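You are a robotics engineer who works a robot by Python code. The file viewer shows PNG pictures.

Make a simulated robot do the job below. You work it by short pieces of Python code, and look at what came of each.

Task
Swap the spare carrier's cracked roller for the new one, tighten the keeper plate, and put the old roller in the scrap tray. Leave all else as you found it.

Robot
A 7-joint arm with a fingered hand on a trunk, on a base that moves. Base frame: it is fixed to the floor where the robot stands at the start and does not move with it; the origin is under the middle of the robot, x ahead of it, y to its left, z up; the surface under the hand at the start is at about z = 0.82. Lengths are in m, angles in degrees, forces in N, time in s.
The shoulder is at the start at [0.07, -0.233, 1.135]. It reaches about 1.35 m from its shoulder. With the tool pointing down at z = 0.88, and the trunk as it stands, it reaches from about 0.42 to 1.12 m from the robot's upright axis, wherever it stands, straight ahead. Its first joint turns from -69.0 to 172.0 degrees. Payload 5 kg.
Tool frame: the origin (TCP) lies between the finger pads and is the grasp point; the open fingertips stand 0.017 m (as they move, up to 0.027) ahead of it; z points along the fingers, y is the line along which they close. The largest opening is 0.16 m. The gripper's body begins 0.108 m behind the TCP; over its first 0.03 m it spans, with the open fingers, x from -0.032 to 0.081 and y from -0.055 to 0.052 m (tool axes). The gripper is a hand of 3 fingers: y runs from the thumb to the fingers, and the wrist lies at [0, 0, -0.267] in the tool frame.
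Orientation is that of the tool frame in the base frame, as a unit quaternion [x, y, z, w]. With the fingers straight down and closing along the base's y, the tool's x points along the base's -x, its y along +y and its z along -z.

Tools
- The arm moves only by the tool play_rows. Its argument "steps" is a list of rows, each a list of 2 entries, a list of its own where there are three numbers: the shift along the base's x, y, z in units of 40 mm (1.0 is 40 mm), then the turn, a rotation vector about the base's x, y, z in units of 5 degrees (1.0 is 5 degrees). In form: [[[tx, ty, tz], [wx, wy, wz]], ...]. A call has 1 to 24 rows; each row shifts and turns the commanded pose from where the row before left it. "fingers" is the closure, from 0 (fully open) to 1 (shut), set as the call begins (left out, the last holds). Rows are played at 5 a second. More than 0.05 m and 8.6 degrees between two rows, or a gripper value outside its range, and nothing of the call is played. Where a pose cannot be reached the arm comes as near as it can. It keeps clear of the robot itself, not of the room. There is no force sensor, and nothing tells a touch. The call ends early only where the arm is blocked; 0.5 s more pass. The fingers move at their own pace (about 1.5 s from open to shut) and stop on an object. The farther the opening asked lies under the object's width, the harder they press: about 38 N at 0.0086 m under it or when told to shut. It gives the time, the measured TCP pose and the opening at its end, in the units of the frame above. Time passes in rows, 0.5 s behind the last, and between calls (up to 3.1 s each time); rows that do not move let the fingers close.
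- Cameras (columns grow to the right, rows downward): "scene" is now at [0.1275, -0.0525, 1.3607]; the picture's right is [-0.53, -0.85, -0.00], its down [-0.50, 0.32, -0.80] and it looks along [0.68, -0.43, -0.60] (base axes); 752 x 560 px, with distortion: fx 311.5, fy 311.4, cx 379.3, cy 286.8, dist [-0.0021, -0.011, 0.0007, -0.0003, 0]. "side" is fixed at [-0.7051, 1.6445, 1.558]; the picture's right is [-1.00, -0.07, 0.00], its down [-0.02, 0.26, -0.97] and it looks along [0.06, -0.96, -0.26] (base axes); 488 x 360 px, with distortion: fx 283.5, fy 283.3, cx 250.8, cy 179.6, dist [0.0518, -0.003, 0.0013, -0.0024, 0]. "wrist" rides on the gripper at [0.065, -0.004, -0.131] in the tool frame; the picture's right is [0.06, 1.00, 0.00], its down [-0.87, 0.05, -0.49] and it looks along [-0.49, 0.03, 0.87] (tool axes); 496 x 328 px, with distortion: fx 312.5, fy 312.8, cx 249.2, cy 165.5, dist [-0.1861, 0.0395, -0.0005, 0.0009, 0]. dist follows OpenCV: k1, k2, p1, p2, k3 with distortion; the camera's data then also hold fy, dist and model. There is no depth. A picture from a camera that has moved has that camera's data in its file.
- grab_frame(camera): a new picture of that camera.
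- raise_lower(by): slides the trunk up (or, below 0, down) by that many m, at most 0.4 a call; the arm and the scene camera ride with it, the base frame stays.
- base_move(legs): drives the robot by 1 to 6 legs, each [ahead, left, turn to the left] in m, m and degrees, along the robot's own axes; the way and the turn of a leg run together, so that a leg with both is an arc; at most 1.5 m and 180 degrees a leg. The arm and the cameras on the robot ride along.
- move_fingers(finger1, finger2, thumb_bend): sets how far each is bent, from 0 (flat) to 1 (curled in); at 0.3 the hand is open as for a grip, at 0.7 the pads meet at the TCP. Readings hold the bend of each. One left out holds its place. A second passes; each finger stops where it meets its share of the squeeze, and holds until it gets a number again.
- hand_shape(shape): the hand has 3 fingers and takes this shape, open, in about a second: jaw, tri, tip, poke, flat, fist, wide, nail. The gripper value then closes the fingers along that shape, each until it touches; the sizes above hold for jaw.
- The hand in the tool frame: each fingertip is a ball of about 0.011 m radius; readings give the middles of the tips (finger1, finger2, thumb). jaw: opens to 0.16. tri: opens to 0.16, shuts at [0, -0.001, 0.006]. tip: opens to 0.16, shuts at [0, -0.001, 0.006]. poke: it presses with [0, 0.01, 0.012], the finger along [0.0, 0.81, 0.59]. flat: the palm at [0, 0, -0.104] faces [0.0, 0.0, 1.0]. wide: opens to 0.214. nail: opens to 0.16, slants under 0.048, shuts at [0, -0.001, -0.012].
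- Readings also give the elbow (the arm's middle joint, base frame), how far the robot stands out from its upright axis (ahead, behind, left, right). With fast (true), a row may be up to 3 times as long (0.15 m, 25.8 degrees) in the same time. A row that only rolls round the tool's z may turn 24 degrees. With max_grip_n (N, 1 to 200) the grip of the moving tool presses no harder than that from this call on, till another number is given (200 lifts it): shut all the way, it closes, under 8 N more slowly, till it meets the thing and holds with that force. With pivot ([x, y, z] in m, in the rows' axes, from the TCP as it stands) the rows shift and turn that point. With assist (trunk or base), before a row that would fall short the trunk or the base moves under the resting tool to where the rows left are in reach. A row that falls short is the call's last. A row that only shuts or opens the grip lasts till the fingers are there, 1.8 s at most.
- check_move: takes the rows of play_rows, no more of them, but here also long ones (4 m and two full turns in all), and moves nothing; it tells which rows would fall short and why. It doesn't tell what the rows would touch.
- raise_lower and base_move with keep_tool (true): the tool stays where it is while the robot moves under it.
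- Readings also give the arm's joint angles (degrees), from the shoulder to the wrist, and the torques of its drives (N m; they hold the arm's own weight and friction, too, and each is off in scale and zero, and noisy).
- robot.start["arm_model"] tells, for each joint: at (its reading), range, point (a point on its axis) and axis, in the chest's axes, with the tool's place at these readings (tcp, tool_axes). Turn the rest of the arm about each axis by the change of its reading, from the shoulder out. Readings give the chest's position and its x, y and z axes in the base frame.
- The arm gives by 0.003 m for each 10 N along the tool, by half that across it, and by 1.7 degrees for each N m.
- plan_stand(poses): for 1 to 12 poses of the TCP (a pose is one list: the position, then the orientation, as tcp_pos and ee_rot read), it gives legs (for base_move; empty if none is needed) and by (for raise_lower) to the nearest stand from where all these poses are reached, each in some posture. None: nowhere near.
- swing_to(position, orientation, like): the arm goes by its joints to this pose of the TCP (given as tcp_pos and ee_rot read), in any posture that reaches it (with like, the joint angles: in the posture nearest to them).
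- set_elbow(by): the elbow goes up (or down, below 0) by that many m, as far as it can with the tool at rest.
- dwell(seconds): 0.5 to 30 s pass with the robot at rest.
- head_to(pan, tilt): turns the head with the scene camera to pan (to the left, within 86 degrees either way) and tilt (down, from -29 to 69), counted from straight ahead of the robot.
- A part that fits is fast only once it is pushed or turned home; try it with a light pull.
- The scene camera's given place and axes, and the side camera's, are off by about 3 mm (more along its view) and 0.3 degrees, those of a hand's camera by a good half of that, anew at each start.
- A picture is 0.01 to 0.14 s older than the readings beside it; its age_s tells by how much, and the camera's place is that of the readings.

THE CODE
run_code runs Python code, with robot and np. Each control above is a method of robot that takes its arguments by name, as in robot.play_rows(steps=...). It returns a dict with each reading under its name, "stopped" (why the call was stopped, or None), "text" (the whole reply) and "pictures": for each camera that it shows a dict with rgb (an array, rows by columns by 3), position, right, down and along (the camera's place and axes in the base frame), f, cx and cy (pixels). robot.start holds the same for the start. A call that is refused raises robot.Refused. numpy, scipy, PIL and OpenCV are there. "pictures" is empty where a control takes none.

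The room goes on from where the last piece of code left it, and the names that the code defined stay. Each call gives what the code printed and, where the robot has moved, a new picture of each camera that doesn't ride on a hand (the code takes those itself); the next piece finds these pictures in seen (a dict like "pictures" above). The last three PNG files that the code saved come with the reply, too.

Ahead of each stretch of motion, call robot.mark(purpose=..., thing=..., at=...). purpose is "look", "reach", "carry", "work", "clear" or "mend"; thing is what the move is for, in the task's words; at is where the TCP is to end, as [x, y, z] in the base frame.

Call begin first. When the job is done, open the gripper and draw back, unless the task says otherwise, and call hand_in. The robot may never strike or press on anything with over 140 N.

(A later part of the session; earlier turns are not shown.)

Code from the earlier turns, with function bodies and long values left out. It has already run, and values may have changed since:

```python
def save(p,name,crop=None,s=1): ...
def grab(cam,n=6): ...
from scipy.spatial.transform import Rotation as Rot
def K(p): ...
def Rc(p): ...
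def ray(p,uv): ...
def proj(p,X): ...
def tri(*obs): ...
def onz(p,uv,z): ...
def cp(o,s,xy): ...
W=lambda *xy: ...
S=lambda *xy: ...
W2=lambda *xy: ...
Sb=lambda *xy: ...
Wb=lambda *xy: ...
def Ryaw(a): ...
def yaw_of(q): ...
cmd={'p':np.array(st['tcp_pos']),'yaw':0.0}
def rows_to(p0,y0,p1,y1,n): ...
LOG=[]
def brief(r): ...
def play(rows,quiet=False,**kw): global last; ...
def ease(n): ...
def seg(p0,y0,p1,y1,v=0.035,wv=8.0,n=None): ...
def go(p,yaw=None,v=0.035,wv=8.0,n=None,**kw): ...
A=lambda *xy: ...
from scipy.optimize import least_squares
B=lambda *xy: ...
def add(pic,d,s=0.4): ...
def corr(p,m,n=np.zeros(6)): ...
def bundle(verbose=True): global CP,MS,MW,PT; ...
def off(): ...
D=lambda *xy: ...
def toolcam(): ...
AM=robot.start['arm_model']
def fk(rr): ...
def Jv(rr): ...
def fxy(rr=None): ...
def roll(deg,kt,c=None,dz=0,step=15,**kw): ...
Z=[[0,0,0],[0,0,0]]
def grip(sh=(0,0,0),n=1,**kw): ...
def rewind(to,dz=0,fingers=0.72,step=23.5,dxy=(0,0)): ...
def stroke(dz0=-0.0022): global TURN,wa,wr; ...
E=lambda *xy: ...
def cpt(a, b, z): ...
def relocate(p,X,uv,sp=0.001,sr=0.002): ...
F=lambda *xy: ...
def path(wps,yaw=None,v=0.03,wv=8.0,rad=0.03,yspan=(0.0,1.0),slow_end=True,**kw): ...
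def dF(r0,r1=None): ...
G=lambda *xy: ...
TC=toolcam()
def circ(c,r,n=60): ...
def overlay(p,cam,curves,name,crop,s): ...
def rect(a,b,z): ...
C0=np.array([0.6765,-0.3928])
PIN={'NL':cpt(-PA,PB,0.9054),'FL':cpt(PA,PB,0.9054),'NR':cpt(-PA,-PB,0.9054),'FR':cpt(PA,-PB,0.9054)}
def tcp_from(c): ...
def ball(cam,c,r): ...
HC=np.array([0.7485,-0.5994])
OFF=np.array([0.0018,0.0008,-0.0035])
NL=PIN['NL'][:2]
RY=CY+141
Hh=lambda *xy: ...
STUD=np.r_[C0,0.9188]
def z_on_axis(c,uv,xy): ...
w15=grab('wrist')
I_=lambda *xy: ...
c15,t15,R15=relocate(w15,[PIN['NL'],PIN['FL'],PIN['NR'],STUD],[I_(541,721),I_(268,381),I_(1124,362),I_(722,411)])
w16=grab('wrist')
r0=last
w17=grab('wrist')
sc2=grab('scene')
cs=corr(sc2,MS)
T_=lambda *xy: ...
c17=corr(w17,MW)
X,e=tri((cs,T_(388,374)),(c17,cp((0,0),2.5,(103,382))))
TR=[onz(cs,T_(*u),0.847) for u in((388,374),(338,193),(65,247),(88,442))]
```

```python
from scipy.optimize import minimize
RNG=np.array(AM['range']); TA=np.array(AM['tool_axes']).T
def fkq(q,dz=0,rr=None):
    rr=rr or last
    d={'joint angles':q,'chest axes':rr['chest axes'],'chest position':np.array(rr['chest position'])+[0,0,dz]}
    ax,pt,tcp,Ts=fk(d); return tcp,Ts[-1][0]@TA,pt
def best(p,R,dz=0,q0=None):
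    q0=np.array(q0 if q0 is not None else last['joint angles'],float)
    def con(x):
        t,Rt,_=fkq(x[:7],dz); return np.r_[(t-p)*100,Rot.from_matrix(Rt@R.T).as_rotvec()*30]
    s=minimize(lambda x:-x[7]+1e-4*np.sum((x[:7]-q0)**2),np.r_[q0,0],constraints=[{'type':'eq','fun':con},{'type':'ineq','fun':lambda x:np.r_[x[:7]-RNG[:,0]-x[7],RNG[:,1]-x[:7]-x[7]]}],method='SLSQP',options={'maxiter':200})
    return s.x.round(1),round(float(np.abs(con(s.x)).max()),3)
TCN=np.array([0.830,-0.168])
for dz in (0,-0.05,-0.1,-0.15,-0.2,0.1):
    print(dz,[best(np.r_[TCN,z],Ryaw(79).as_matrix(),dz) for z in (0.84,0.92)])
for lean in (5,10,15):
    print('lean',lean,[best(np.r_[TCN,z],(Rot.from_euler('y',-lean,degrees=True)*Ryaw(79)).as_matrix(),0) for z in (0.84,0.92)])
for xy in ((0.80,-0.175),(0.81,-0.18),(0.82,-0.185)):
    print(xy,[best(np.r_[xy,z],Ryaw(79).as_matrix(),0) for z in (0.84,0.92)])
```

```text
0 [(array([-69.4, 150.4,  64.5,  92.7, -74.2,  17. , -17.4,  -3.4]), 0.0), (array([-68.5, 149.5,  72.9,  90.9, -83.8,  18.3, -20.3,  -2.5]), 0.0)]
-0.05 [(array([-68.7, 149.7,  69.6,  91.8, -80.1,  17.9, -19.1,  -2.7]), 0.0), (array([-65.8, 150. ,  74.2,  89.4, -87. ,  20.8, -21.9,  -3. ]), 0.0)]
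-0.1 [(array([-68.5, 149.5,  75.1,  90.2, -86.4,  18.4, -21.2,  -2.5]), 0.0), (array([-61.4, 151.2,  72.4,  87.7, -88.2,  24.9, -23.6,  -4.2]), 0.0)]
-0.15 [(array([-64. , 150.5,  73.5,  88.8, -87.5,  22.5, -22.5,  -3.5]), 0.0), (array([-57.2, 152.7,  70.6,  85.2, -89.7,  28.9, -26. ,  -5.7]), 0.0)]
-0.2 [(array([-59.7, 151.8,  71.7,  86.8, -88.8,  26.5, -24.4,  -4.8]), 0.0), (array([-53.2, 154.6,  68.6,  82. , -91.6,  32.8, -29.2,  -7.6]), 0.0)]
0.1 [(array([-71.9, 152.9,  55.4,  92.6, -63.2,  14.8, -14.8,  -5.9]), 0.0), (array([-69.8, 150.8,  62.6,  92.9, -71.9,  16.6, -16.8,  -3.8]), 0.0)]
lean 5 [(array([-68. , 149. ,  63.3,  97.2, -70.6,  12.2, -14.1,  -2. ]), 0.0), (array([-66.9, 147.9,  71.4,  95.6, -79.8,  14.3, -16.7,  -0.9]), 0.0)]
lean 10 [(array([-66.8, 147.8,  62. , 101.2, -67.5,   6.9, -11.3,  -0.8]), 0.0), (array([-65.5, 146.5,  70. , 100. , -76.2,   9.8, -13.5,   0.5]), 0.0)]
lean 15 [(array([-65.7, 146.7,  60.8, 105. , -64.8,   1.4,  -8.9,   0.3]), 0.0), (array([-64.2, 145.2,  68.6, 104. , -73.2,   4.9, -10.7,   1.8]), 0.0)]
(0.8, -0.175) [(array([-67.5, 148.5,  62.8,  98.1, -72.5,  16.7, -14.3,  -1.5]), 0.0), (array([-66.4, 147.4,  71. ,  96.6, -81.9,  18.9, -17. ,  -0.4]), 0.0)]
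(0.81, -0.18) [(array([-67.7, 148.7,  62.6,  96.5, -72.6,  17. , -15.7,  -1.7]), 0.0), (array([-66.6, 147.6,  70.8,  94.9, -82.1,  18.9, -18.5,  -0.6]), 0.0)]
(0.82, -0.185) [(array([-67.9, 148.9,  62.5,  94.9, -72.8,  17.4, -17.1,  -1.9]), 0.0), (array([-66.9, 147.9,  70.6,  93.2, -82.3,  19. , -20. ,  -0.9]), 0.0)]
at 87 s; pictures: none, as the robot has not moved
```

```python
poses={'tray':(np.r_[TCN,0.84],79),'trayhi':(np.r_[TCN,0.93],79),'new':([0.598,-0.51,0.838],130),'pin':(np.r_[NL,0.897],130),'H':(np.r_[HC,0.839],-11),'stud':(np.r_[C0,0.93],79),'knob':([0.655,-0.24,0.841],130)}
for sh in ((0.07,0.08),(0.10,0.0),(0.0,0.12),(0.05,0.12),(0.08,0.12)):
    print(sh)
    for k,(p,y) in poses.items():
        print('   ',k,*best(np.array(p)-[sh[0],sh[1],0],Ryaw(y).as_matrix(),0,q0=[-40,135,35,115,-62,22,62-y]))
print(robot.plan_stand(poses=[[float(x) for x in np.r_[p,Ryaw(y).as_quat()]] for p,y in poses.values()])['text'])
```

```text
(0.07, 0.08)
    tray [-61.3 142.3  54.7 105.3 -68.   17.2 -15.    4.7] 0.0
    trayhi [-59.  140.8  62.6 103.9 -77.8  21.2 -17.8   6.2] 0.0
    new [-12.5 117.9  -2.8 121.6 -61.6  14.7 -92.2  22.4] 0.0
    pin [-29.7 125.7  25.  124.2 -64.2  19.5 -74.4  19.8] 0.0
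    H [-34.6 123.   12.   96.  -60.   23.7  37.1  24. ] 0.0
    stud [-24.7 127.2  20.2 120.1 -64.2  23.7 -28.7  19.8] 0.0
    knob [-51.2 127.3  48.3 129.2 -68.9  11.6 -59.8  14.8] 0.0
(0.1, 0.0)
    tray [-64.9 145.9  61.9 109.1 -70.7  15.1  -6.5   1.1] 0.0
    trayhi [-63.4 144.4  71.1 107.7 -80.8  19.5  -8.9   2.6] 0.0
    new [-17.  111.6  10.7 130.7 -70.7  10.7 -82.2  13.3] 0.0
    pin [-39.9 123.9  42.9 131.1 -71.1  17.3 -63.2  12.9] 0.0
    H [-32.  123.   13.4 106.9 -60.   19.9  46.5  24. ] 0.0
    stud [-30.1 126.3  32.3 127.6 -67.6  21.9 -17.7  16.4] 0.0
    knob [-56.1 133.2  56.2 134.1 -68.8  10.7 -47.5   9.9] 0.0
(0.0, 0.12)
    tray [-63.  144.   53.1  93.7 -68.4  20.2 -24.4   3. ] 0.0
    trayhi [-61.5 142.6  61.9  91.7 -79.6  22.  -28.3   4.4] 0.0
    new [-22.7 121.4   2.7 110.6 -58.4  19.1 -96.8  25.6] 0.0
    pin [-34.9 127.5  26.5 113.1 -64.5  21.9 -82.2  19.5] 0.0
    H [-45.2 126.2  19.   81.9 -61.1  28.7  30.8  20.8] 0.0
    stud [-31.6 128.5  23.5 108.6 -65.5  25.7 -36.3  18.5] 0.0
    knob [-49.1 130.1  41.6 118.9 -65.   14.8 -68.6  16.9] 0.0
(0.05, 0.12)
    tray [-60.1 141.1  51.5 102.  -67.1  18.5 -19.9   5.9] 0.0
    trayhi [-57.5 139.8  58.8 100.5 -76.8  22.2 -22.9   7.2] 0.0
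    new [-14.  120.6  -5.8 116.2 -57.6  17.4 -96.4  26.4] 0.0
    pin [-28.3 126.   20.6 119.7 -63.   20.8 -79.9  21. ] 0.0
    H [-37.8 123.4  13.   89.3 -60.4  26.1  32.3  23.6] 0.0
    stud [-24.7 127.1  17.5 115.2 -64.1  24.7 -34.2  19.9] 0.0
    knob [-46.2 127.1  40.2 125.6 -65.6  13.  -65.6  18.4] 0.0
(0.08, 0.12)
    tray [-58.5 139.5  50.7 106.7 -66.5  17.5 -17.3   7.5] 0.0
    trayhi [-55.1 138.3  57.1 105.4 -75.3  22.2 -19.8   8.7] 0.0
    new [ -8.2 119.  -10.2 119.2 -59.2  16.  -96.8  24.8] 0.0
    pin [-24.5 124.6  18.  123.4 -63.4  19.9 -79.   20.6] 0.0
    H [-32.8 122.4   8.2  93.4 -59.4  25.   33.3  24.6] 0.0
    stud [-20.4 126.4  13.8 119.  -63.4  24.1 -33.1  20.6] 0.0
    knob [-47.4 123.5  43.8 129.4 -69.4  11.5 -64.2  14.6] 0.0
legs: []
by: 0.0
at 87 s; pictures: scene, side
```

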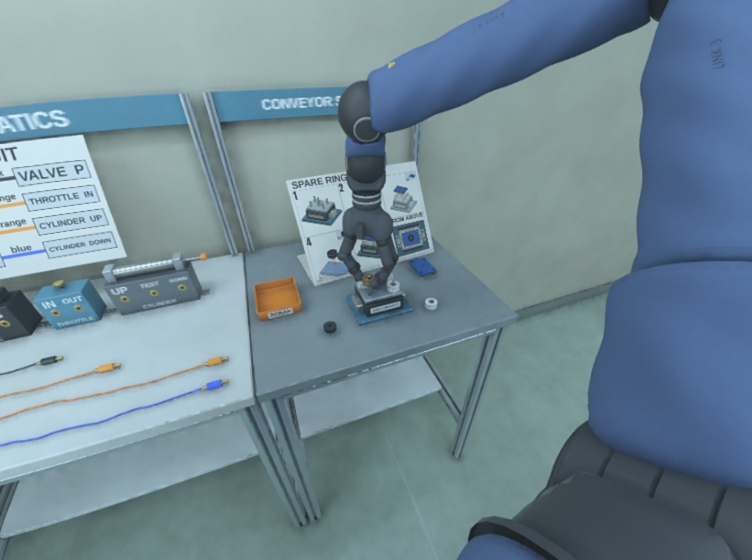

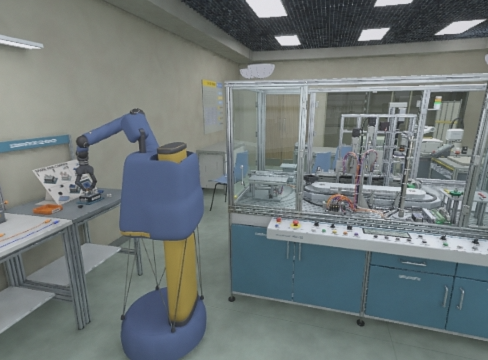

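```python
robot.mark(purpose='carry',thing='old cracked roller',at=[0.830,-0.168,0.841])
rb=last
r=robot.base_move(legs=[[0.05,0.13,0]]); last=r; LOG.append({k:v for k,v in r.items() if k!='pictures'}); print(r['text'])
w18=grab('wrist'); save(w18,'a.png',None,2.5)
```

```text
time: 89.0
tcp_pos: [0.712, -0.2247, 0.9354]
ee_rot: [0.907, -0.421, 0.001, 0.001]
gripper_width: 0.0232
shape: jaw
bend: [0.66, 0.66, 0.63]
fingertips: [[0.0148, 0.0191, 0.0063], [-0.0153, 0.0174, 0.0063], [-0.0003, -0.0263, 0.0041]]
joint angles: [-35.1, 137.1, 32.7, 118.4, -60.5, 25.7, -67.6]
joint torques: [38.08, 16.56, 13.67, -8.22, -0.3, 0.09, 0.16]
elbow: [0.3901, -0.469, 1.465]
trunk travel left (down, up): [-0.525, 0.415]
robot x, y, heading: [0.0504, 0.1314, -0.3]
stands out: [0.732, 0.28, 0.28, 0.707]
chest position: [0.0546, 0.1275, 1.1338]
chest axes: [[1.0, -0.0008, -0.0039], [0.0008, 1.0, 0.004], [0.0039, -0.004, 1.0]]
head pan, tilt: [-32.1, 36.3]
at 89 s; pictures: scene, side, a.png
```

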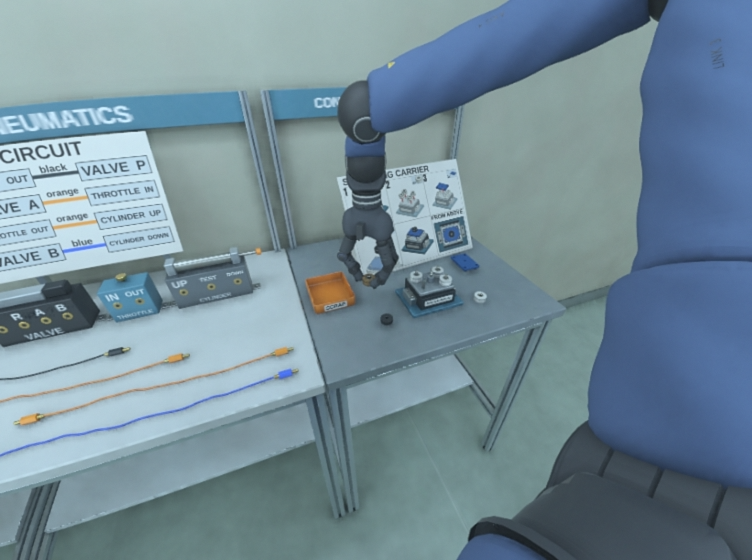

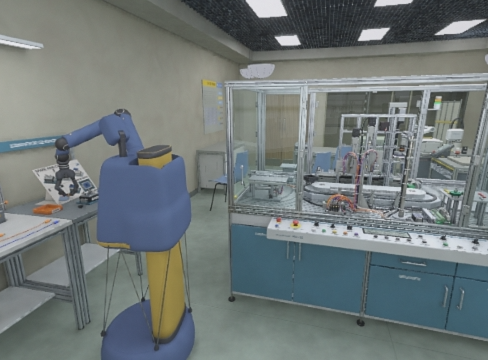

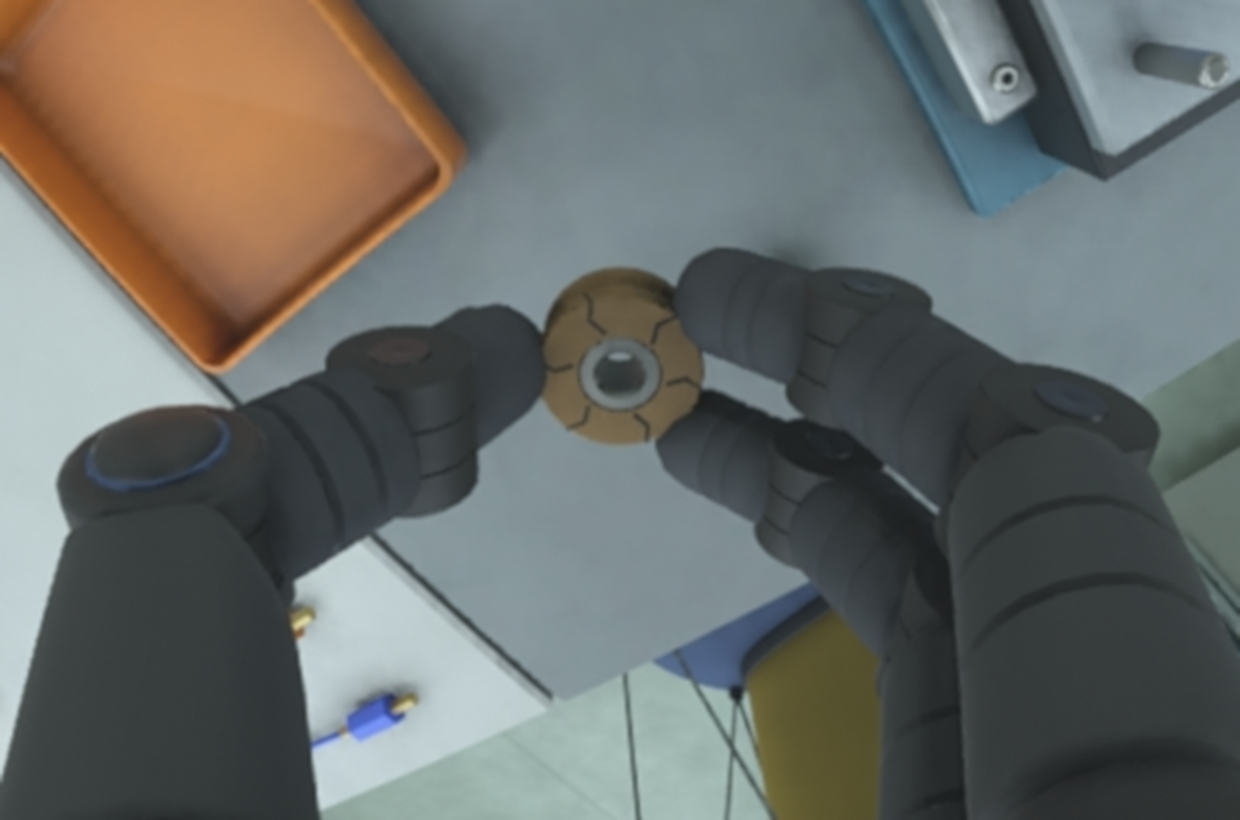

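```python
c18=corr(w18,MW)
print('pin',onz(c18,Wb(1213,70),0.9054),PIN['NL'],'pin foot',z_on_axis(c18,Wb(1150,59),NL))
a,b=onz(c18,Wb(447,177),0.851),onz(c18,Wb(217,365),0.851); print(a,b)
cmd['p']=cmd['p']+np.array([0.0499,0.1315,0]); OFF=np.array([0.0016,0.0002,-0.0035])
TCN=np.array([0.8305,-0.168])
wp=[[TCN[0],TCN[1],0.925],[TCN[0],TCN[1],0.848]]
print(robot.check_move(steps=[[list((np.array(wp[0])+OFF-cmd['p'])/0.04),[0,0,-51/5]],[[0,0,-0.085/0.04],[0,0,0]]])['text'])
```

```text
pin [ 0.6613 -0.3595  0.9054] [ 0.6616 -0.3572  0.9054] pin foot [ 0.6625 -0.3582  0.8841]
[ 0.7608 -0.2076  0.851 ] [ 0.7806 -0.1092  0.851 ]
every row is in reach
fingertips at the last pose, as now bent (base frame): [[0.809, -0.18, 0.834], [0.815, -0.151, 0.834], [0.856, -0.174, 0.835]]
at 89 s; pictures: scene, side
```

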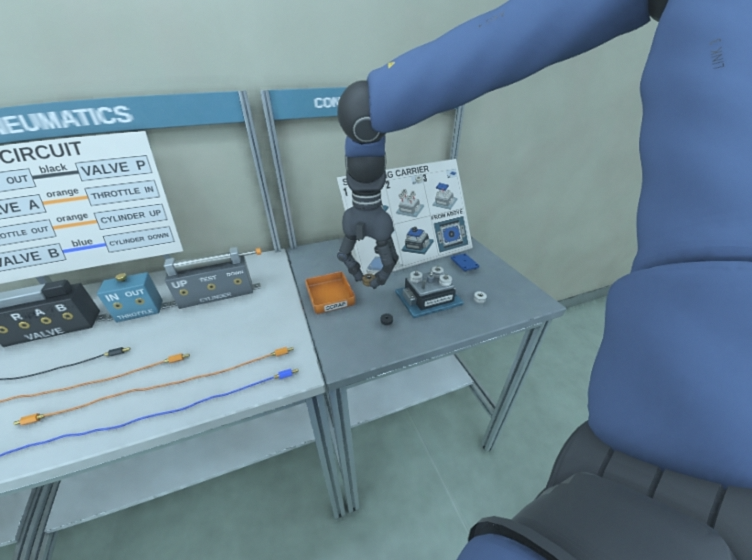

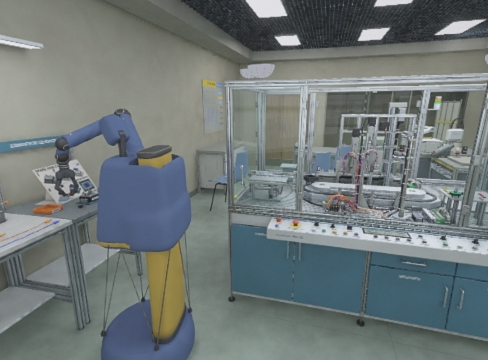

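```python
def onx(uv,x):
    o,d=ray(TC,uv); return o+d*(x-o[0])/d[0]
for x in (0.025,0.027):
    print('f1 knuckle closed',onx(Wb(868,288),x),'edge',onx(Wb(930,300),x),'open',onx(I_(1095,525),x),'edge',onx(I_(1203,560),x))
for x in (0.012,0.014): print('thumb closed',onx(Wb(398,350),x),'edge',onx(Wb(328,360),x),'open',onx(I_(63,632),x))
# tray far corners from the first wrist picture
print(onz(CP['w0'],Wb(800,592),0.851),onz(CP['w0'],Wb(932,614),0.851))
```

```text
f1 knuckle closed [ 0.025   0.0393 -0.0097] edge [ 0.025   0.0491 -0.0131] open [ 0.025   0.0513 -0.0088] edge [ 0.025   0.0594 -0.0158]
f1 knuckle closed [ 0.027   0.0373 -0.0154] edge [ 0.027   0.0466 -0.0187] open [ 0.027   0.0487 -0.0146] edge [ 0.027   0.0564 -0.0213]
thumb closed [ 0.012  -0.0377 -0.0164] edge [ 0.012  -0.048  -0.0213] open [ 0.012  -0.0438 -0.0175]
thumb closed [ 0.014  -0.0365 -0.0206] edge [ 0.014  -0.0464 -0.0253] open [ 0.014  -0.0424 -0.0216]
[ 0.8814 -0.2325  0.851 ] [ 0.9006 -0.1283  0.851 ]
at 89 s; pictures: none, as the robot has not moved
```

```python
TCN=np.array([0.8335,-0.170])
r=path([[TCN[0],TCN[1],0.925],[TCN[0],TCN[1],0.856]],yaw=79,rad=0.04,yspan=(0,0.65),v=0.028)
w19=grab('wrist'); save(w19,'a.png',None,2.5)
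sc=grab('scene'); save(sc,'b.png',(285,230,385,330),9)
```

```text
t 92.2 tcp [0.8332, -0.1709, 0.8568] yaw 78.80 zax [-0.0046 -0.0038 -1.    ] w 0.0243 stopped None
   cmd [ 0.8351 -0.1698  0.8525] 79.0 tips [[0.0148, 0.0191, 0.0063], [-0.0153, 0.0174, 0.0063], [-0.0006, -0.0258, 0.0049]] bend [0.66, 0.66, 0.63]
   q [-53.5, 144.1, 42.8, 102.5, -61.1, 23.0, -18.6] tau [49.37, 10.05, 15.2, -7.47, -0.27, 0.16, 0.23]
at 92 s; pictures: scene, side, a.png, b.png
```

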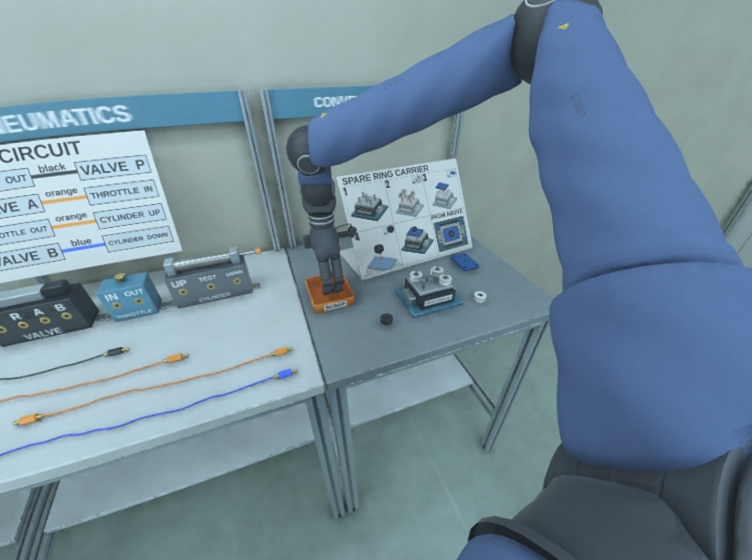

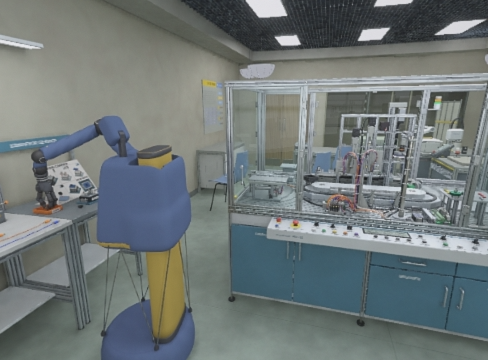

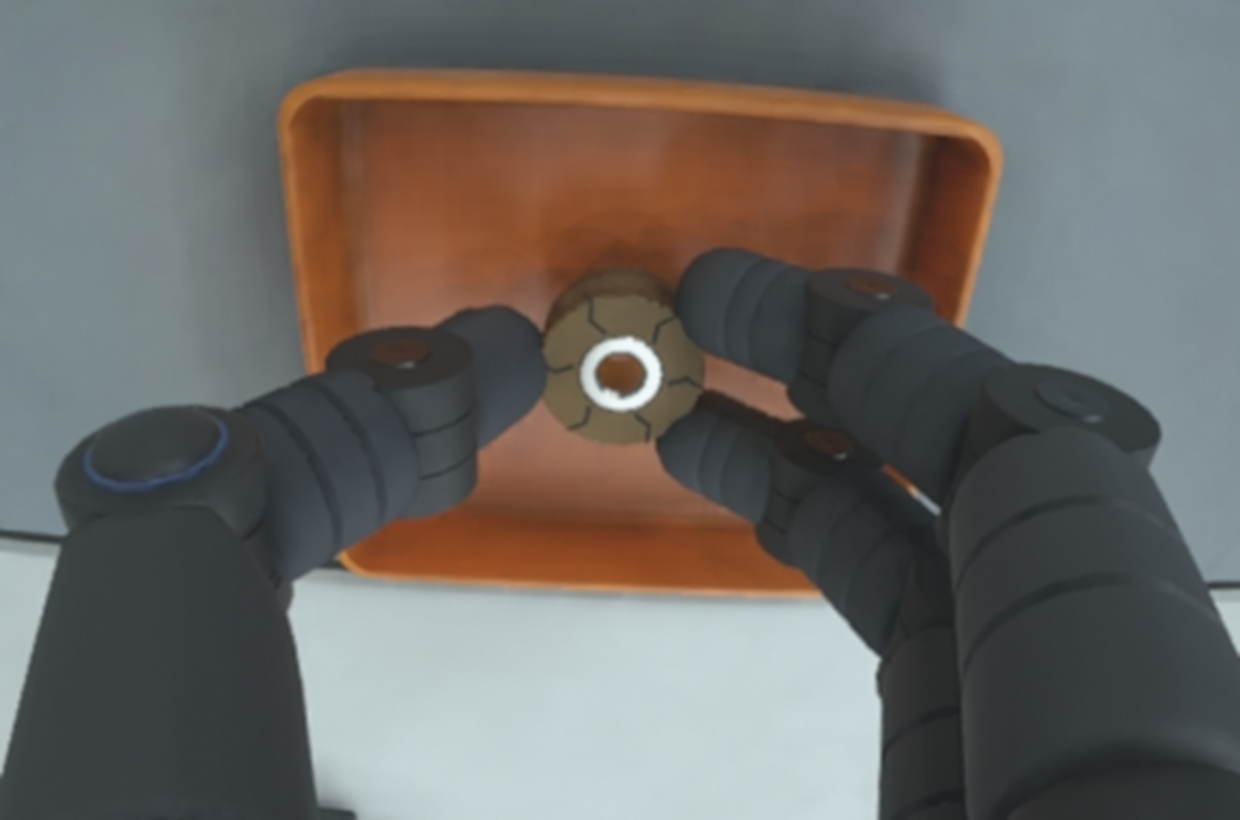

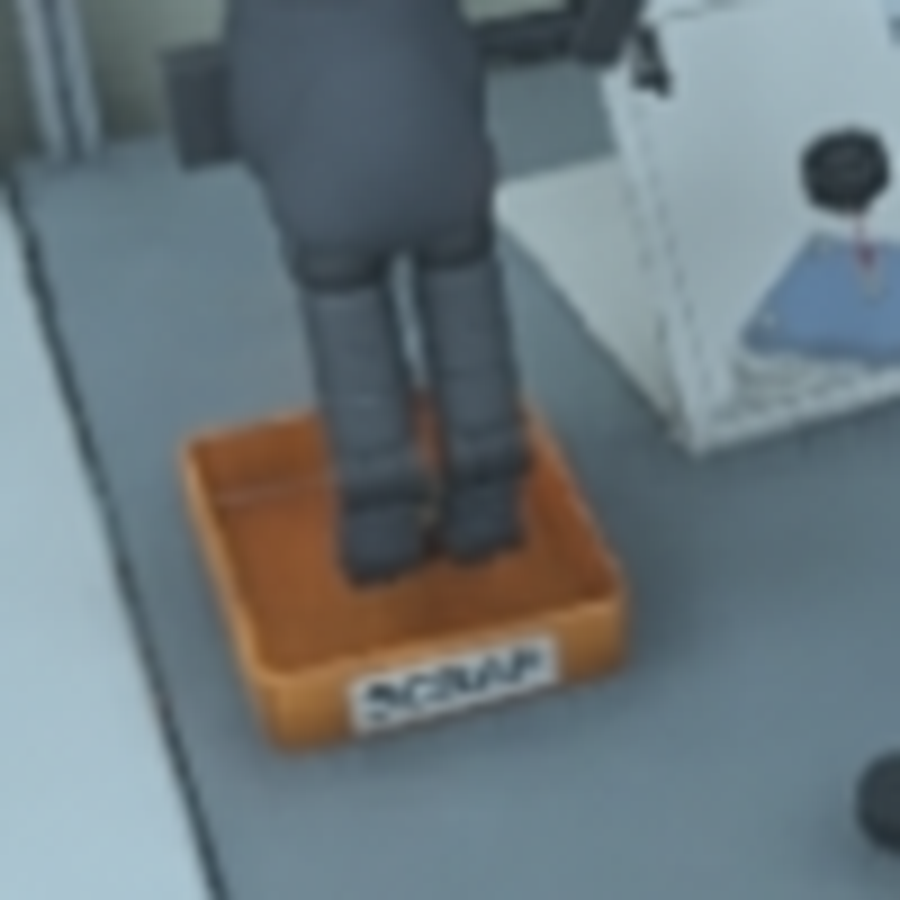

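```python
print(onz(TC,Wb(303,250),0.0058),onz(TC,Wb(977,250),0.0058))
r0=last
r=go(cmd['p']+[0,0,-0.0165],n=4); print(dF(r0))
```

```text
[ 0.0211 -0.0612  0.0058] [0.029  0.0647 0.0058]
t 93.5 tcp [0.8335, -0.1725, 0.842] yaw 78.80 zax [-0.0003 -0.0028 -1.    ] w 0.0244 stopped None
   cmd [ 0.8351 -0.1698  0.836 ] 79.0 tips [[0.0148, 0.0191, 0.0063], [-0.0153, 0.0174, 0.0063], [-0.0006, -0.0258, 0.0049]] bend [0.66, 0.67, 0.62]
   q [-54.5, 144.2, 42.4, 102.5, -60.1, 22.0, -18.3] tau [43.99, 10.01, 12.86, -6.06, -0.01, 0.36, 0.16]
[ 0.0755 -0.8365  7.4346]
at 93 s; pictures: scene, side
```

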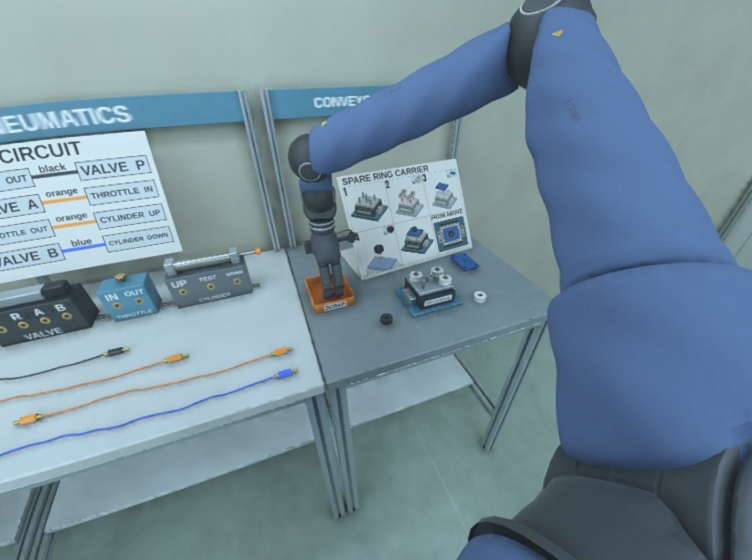

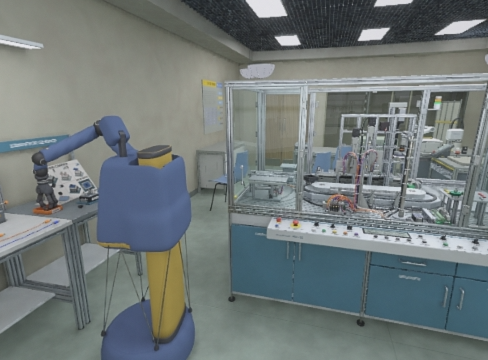

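```python
robot.mark(purpose='clear',thing='old cracked roller',at=[0.8335,-0.171,0.90])
r=play([[[0,0,0.002/0.04],[0,0,0]],Z],fingers=0.76)
w20=grab('wrist'); save(w20,'b.png',None,2)
NEW=np.array([0.5979,-0.5103])
robot.mark(purpose='reach',thing='new roller',at=[0.598,-0.510,0.838])
r=path([[0.8335,-0.170,0.965],[NEW[0],NEW[1],0.965],[NEW[0],NEW[1],0.866]],rad=0.06,v=0.042,fingers=0.74)
w21=grab('wrist'); save(w21,'a.png',None,2.5)
```

```text
t 94.4 tcp [0.8337, -0.1727, 0.8422] yaw 78.72 zax [-0.0072 -0.0007 -1.    ] w 0.0377 stopped None
   cmd [ 0.8351 -0.1698  0.838 ] 79.0 tips [[0.0143, 0.0264, 0.0059], [-0.0153, 0.0249, 0.006], [-0.0004, -0.0315, 0.0042]] bend [0.62, 0.63, 0.59]
   q [-54.5, 144.2, 42.3, 102.4, -60.2, 22.2, -18.4] tau [46.68, 9.83, 13.89, -6.85, -0.29, 0.35, 0.18]
t 98.2 tcp [0.5973, -0.5124, 0.866] yaw 78.80 zax [-0.0103 -0.0033 -0.9999] w 0.0431 stopped None
   cmd [ 0.5995 -0.5101  0.8625] 79.0 tips [[0.0148, 0.0309, 0.006], [-0.0154, 0.0322, 0.0054], [0.0007, -0.0329, 0.0042]] bend [0.6, 0.59, 0.59]
   q [-10.9, 117.0, -1.4, 115.2, -67.0, 17.9, -47.7] tau [24.15, 37.82, 15.7, -5.81, -0.12, 0.1, 0.23]
at 98 s; pictures: scene, side, b.png, a.png
```

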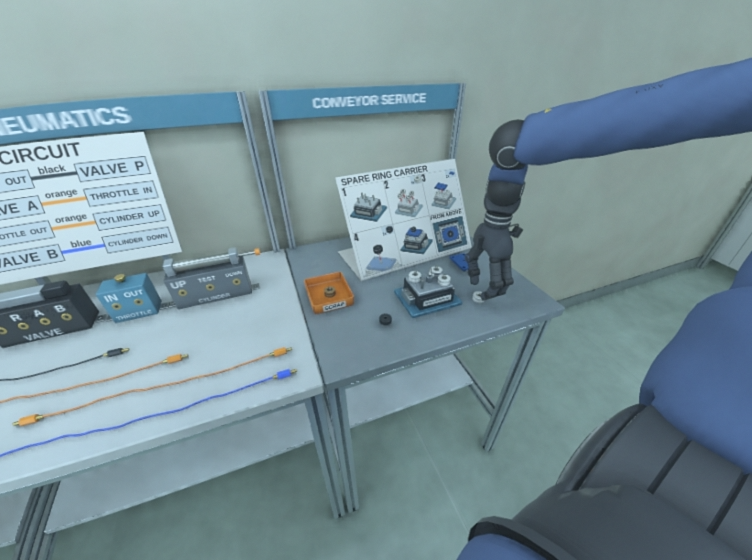

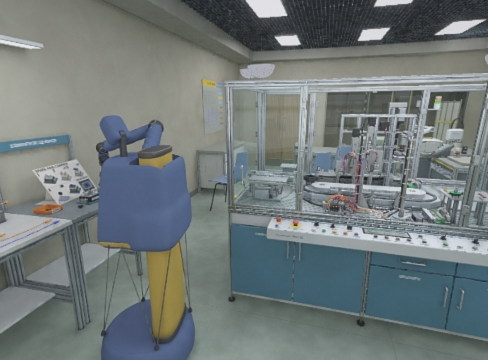

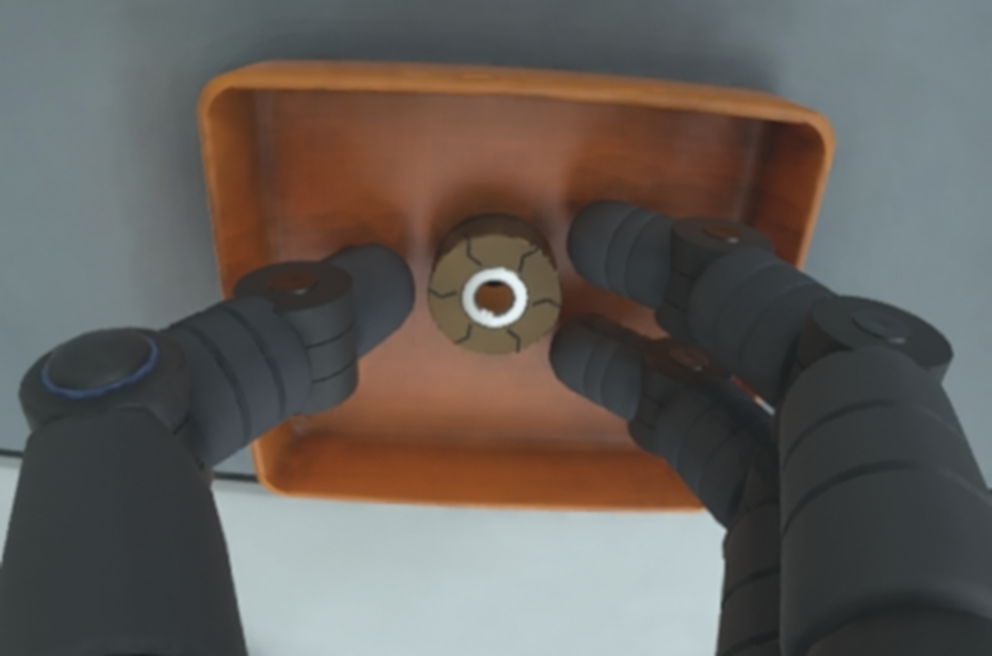

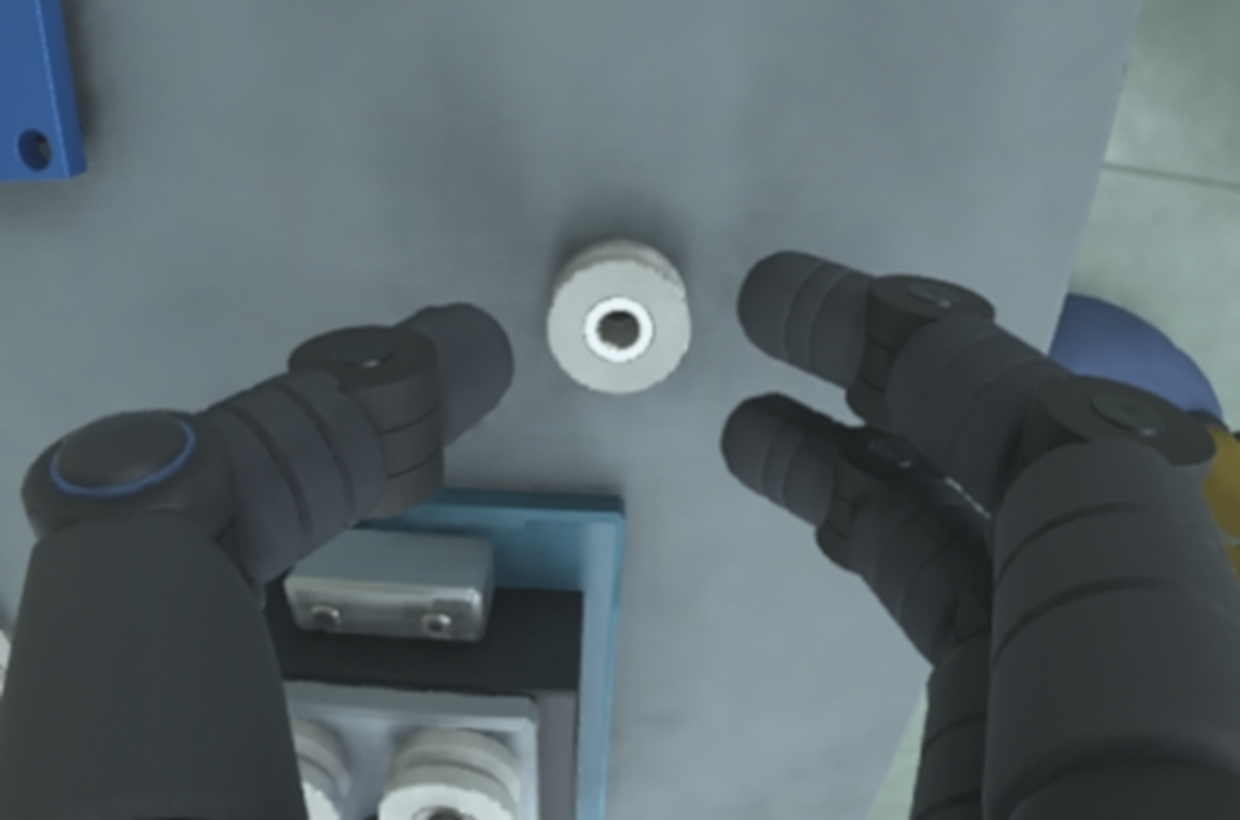

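```python
from scipy.ndimage import map_coordinates
def edge_pts(img,c,r0,r1,angs,sign=-1,ch=None):
    g=img.astype(float).mean(2) if ch is None else ch(img.astype(float)); out=[]
    for a in np.radians(angs):
        rs=np.arange(r0,r1,0.1); v=map_coordinates(g,[c[1]+rs*np.sin(a),c[0]+rs*np.cos(a)],order=3)
        k=np.argmax(sign*np.gradient(v)); out.append([c[0]+rs[k]*np.cos(a),c[1]+rs[k]*np.sin(a)])
    return np.array(out)
def fit_circle(cam,uv,rad,z0,free_z=True):
    def f(x):
        Pp=np.array([onz(cam,u,x[2] if free_z else z0) for u in uv]); return (np.linalg.norm(Pp[:,:2]-x[:2],axis=1)-(rad if free_z else x[2]))*1000
    m=np.mean([onz(cam,u,z0) for u in uv],0)
    s=least_squares(f,[m[0],m[1],z0 if free_z else rad],loss='soft_l1',f_scale=0.15,x_scale=1e-3); return s.x,float(np.median(np.abs(s.fun)))
e=edge_pts(w21['rgb'],(247.2,131.2),22,33,np.arange(-15,196,6))
print('rim, tool frame',fit_circle(TC,e,0.016,0.032))
e2=edge_pts(w21['rgb'],(247.2,131.2),10.5,16,np.arange(0,360,10))
for z in (0.030,0.032,0.034): print(z,fit_circle(TC,e2,0.008,z,False),fit_circle(TC,e,0.016,z,False))
c21=corr(w21,MW); print('world',fit_circle(c21,e,0.016,0.834),tcp_from(c21)[:2],onz(c21,Wb(623,514),0.8304),PT['baseNR'])
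save(w21,'a.png',(205,85,290,170),10)
```

```text
rim, tool frame (array([-0.0026, -0.0008,  0.0301]), 0.05839205963539991)
0.03 (array([-0.0026, -0.0009,  0.0075]), 0.05249676387266257) (array([-0.0026, -0.0008,  0.016 ]), 0.058074312769076236)
0.032 (array([-0.0035, -0.0008,  0.0076]), 0.053144904083989725) (array([-0.0034, -0.0008,  0.0162]), 0.05877883433739496)
0.034 (array([-0.0044, -0.0008,  0.0077]), 0.05375711031086307) (array([-0.0043, -0.0007,  0.0164]), 0.05948318681526371)
world (array([ 0.5988, -0.5095,  0.8354]), 0.051441040403103766) (array([ 0.5977, -0.5118,  0.8655]), np.float64(78.88241352946358)) [ 0.6051 -0.4553  0.8304] [ 0.6032 -0.4538  0.8304]
at 98 s; pictures: a.png
```

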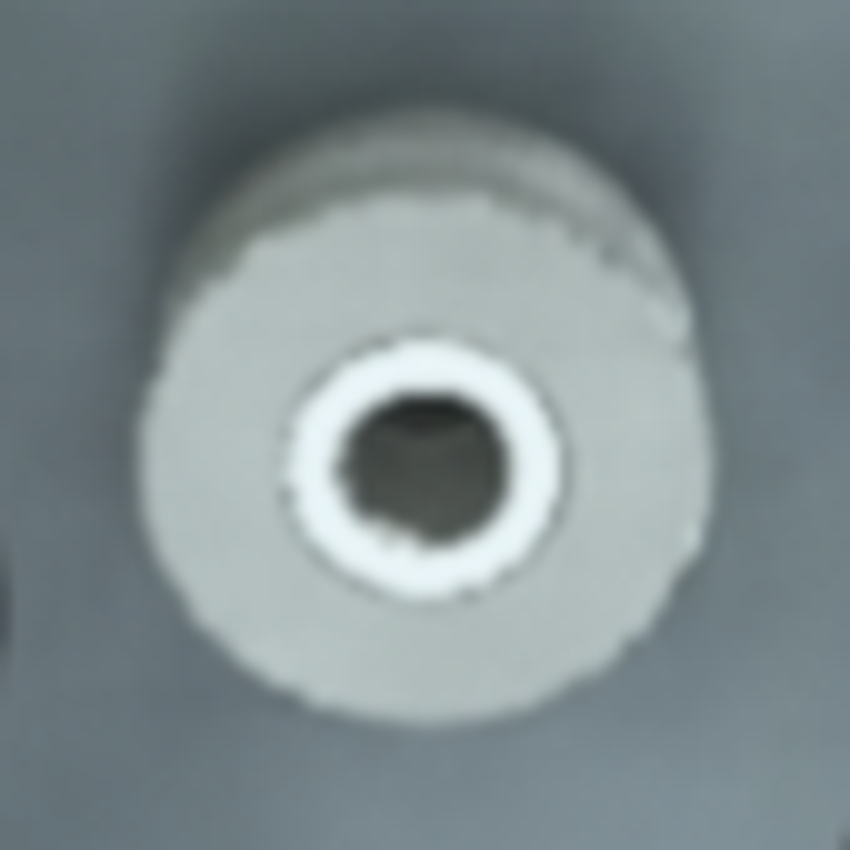

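```python
Rt=Rot.from_quat(last['ee_rot']).as_matrix()
d=Rt@np.array([-0.0026,-0.0008,0.0301])-Rt@np.array([0,0,0.0037]); print(d)
def descend(d,prof=((0.5,0.12),(0.5,0.22),(0,0.27),(0,0.24),(0,0.15)),dyaw=0,**kw):
    return play([[np.array([d[0]*a,d[1]*a,d[2]*b])/0.04,[0,0,dyaw*a/5]] for a,b in prof],**kw)
r0=last
r=descend(d); print(dF(r0))
w22=grab('wrist'); save(w22,'a.png',(150,60,350,240),5)
e=edge_pts(w22['rgb'],(248,149),27,38,np.arange(-15,196,6)); print('rim',fit_circle(TC,e,0.016,0.004))
```

```text
[ 0.001   0.0023 -0.0264]
t 99.6 tcp [0.5978, -0.5088, 0.8386] yaw 78.80 zax [-0.0059 -0.0023 -1.    ] w 0.0431 stopped None
   cmd [ 0.6005 -0.5078  0.8361] 79.0 tips [[0.0148, 0.0309, 0.006], [-0.0154, 0.0322, 0.0054], [0.0007, -0.0329, 0.0042]] bend [0.6, 0.59, 0.59]
   q [-13.5, 115.9, -1.0, 115.4, -65.4, 15.8, -47.1] tau [24.64, 37.76, 15.68, -5.47, -0.1, 0.13, 0.16]
[ 0.1105 -0.2724 -0.3789]
rim (array([0.0003, 0.0001, 0.0035]), 0.05990278329011736)
at 100 s; pictures: scene, side, a.png
```

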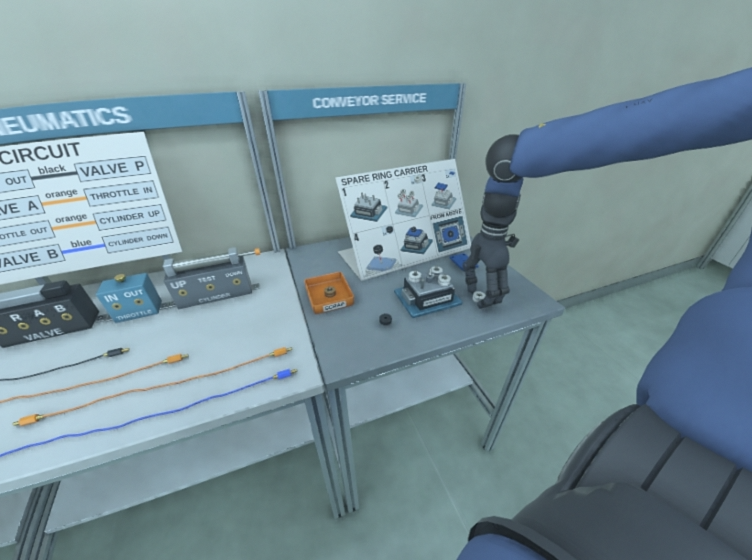

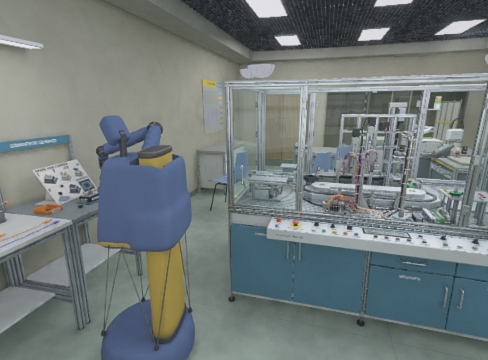

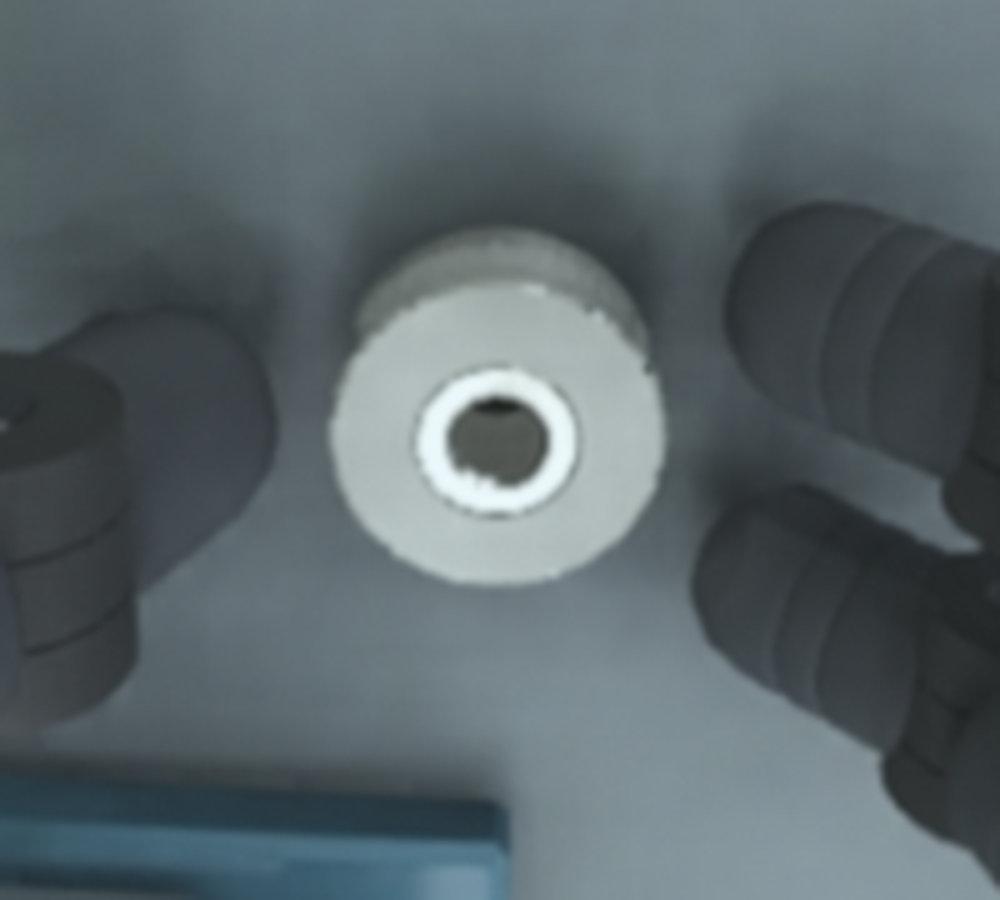

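```python
r0=last
r=grip(max_grip_n=14); print(dF(r0))
w23=grab('wrist'); save(w23,'a.png',(150,60,350,240),5)
```

```text
t 101.3 tcp [0.5979, -0.5088, 0.8387] yaw 78.80 zax [-0.0059 -0.0023 -1.    ] w 0.0242 stopped None
   cmd [ 0.6005 -0.5078  0.8361] 79.0 tips [[0.0151, 0.0216, 0.006], [-0.0151, 0.0195, 0.0063], [0.0003, -0.0229, 0.004]] bend [0.65, 0.66, 0.64]
   q [-13.5, 115.9, -1.0, 115.4, -65.4, 15.8, -47.1] tau [24.69, 37.81, 15.76, -5.4, -0.21, 0.12, 0.19]
[ 0.2556  0.1035 -0.2898]
at 101 s; pictures: scene, side, a.png
```

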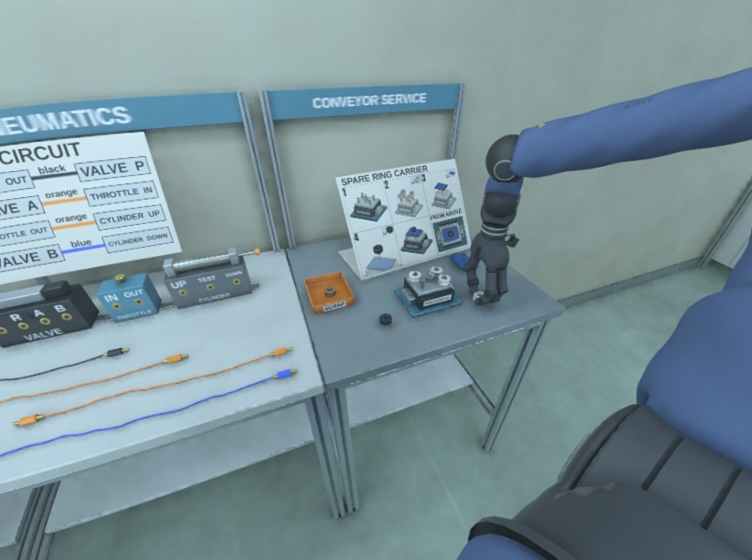

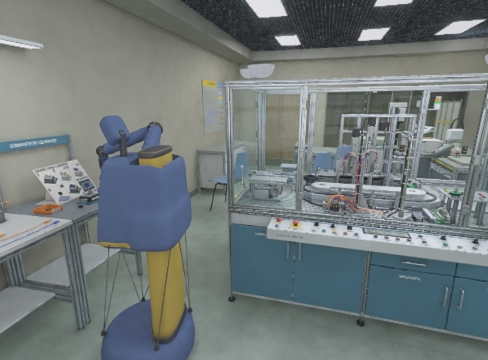

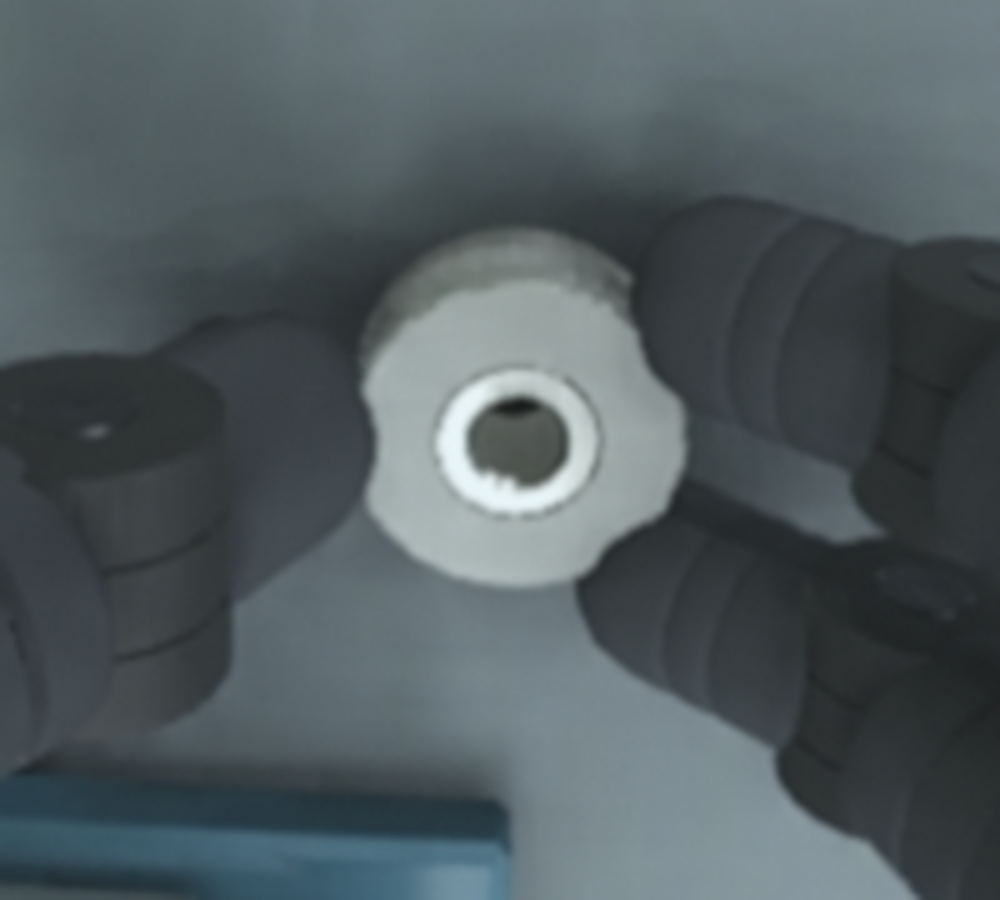

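```python
robot.mark(purpose='carry',thing='new roller',at=[float(NL[0]),float(NL[1]),0.8965])
OFF=np.array([0.002,0.001,-0.003])
tgt=NL-Ryaw(RY).apply([0.0003,0.002,0])[:2]
r=path([[0.5979,-0.5088,0.955],[tgt[0],tgt[1],0.955],[tgt[0],tgt[1],0.930]],yaw=RY,rad=0.05,yspan=(0.2,0.85),v=0.03)
w24=grab('wrist'); save(w24,'a.png',(130,0,400,220),4.5)
```

```text
t 104.2 tcp [0.6646, -0.3545, 0.9296] yaw 129.95 zax [ 0.0027  0.001  -1.    ] w 0.0238 stopped None
   cmd [ 0.665  -0.3547  0.927 ] 130.3 tips [[0.0151, 0.0216, 0.006], [-0.015, 0.0192, 0.0067], [0.0003, -0.0229, 0.004]] bend [0.65, 0.66, 0.64]
   q [-22.4, 131.8, 14.0, 119.3, -58.0, 25.7, -79.5] tau [31.33, 26.2, 13.43, -8.08, -0.2, 0.12, 0.21]
at 104 s; pictures: scene, side, a.png
```

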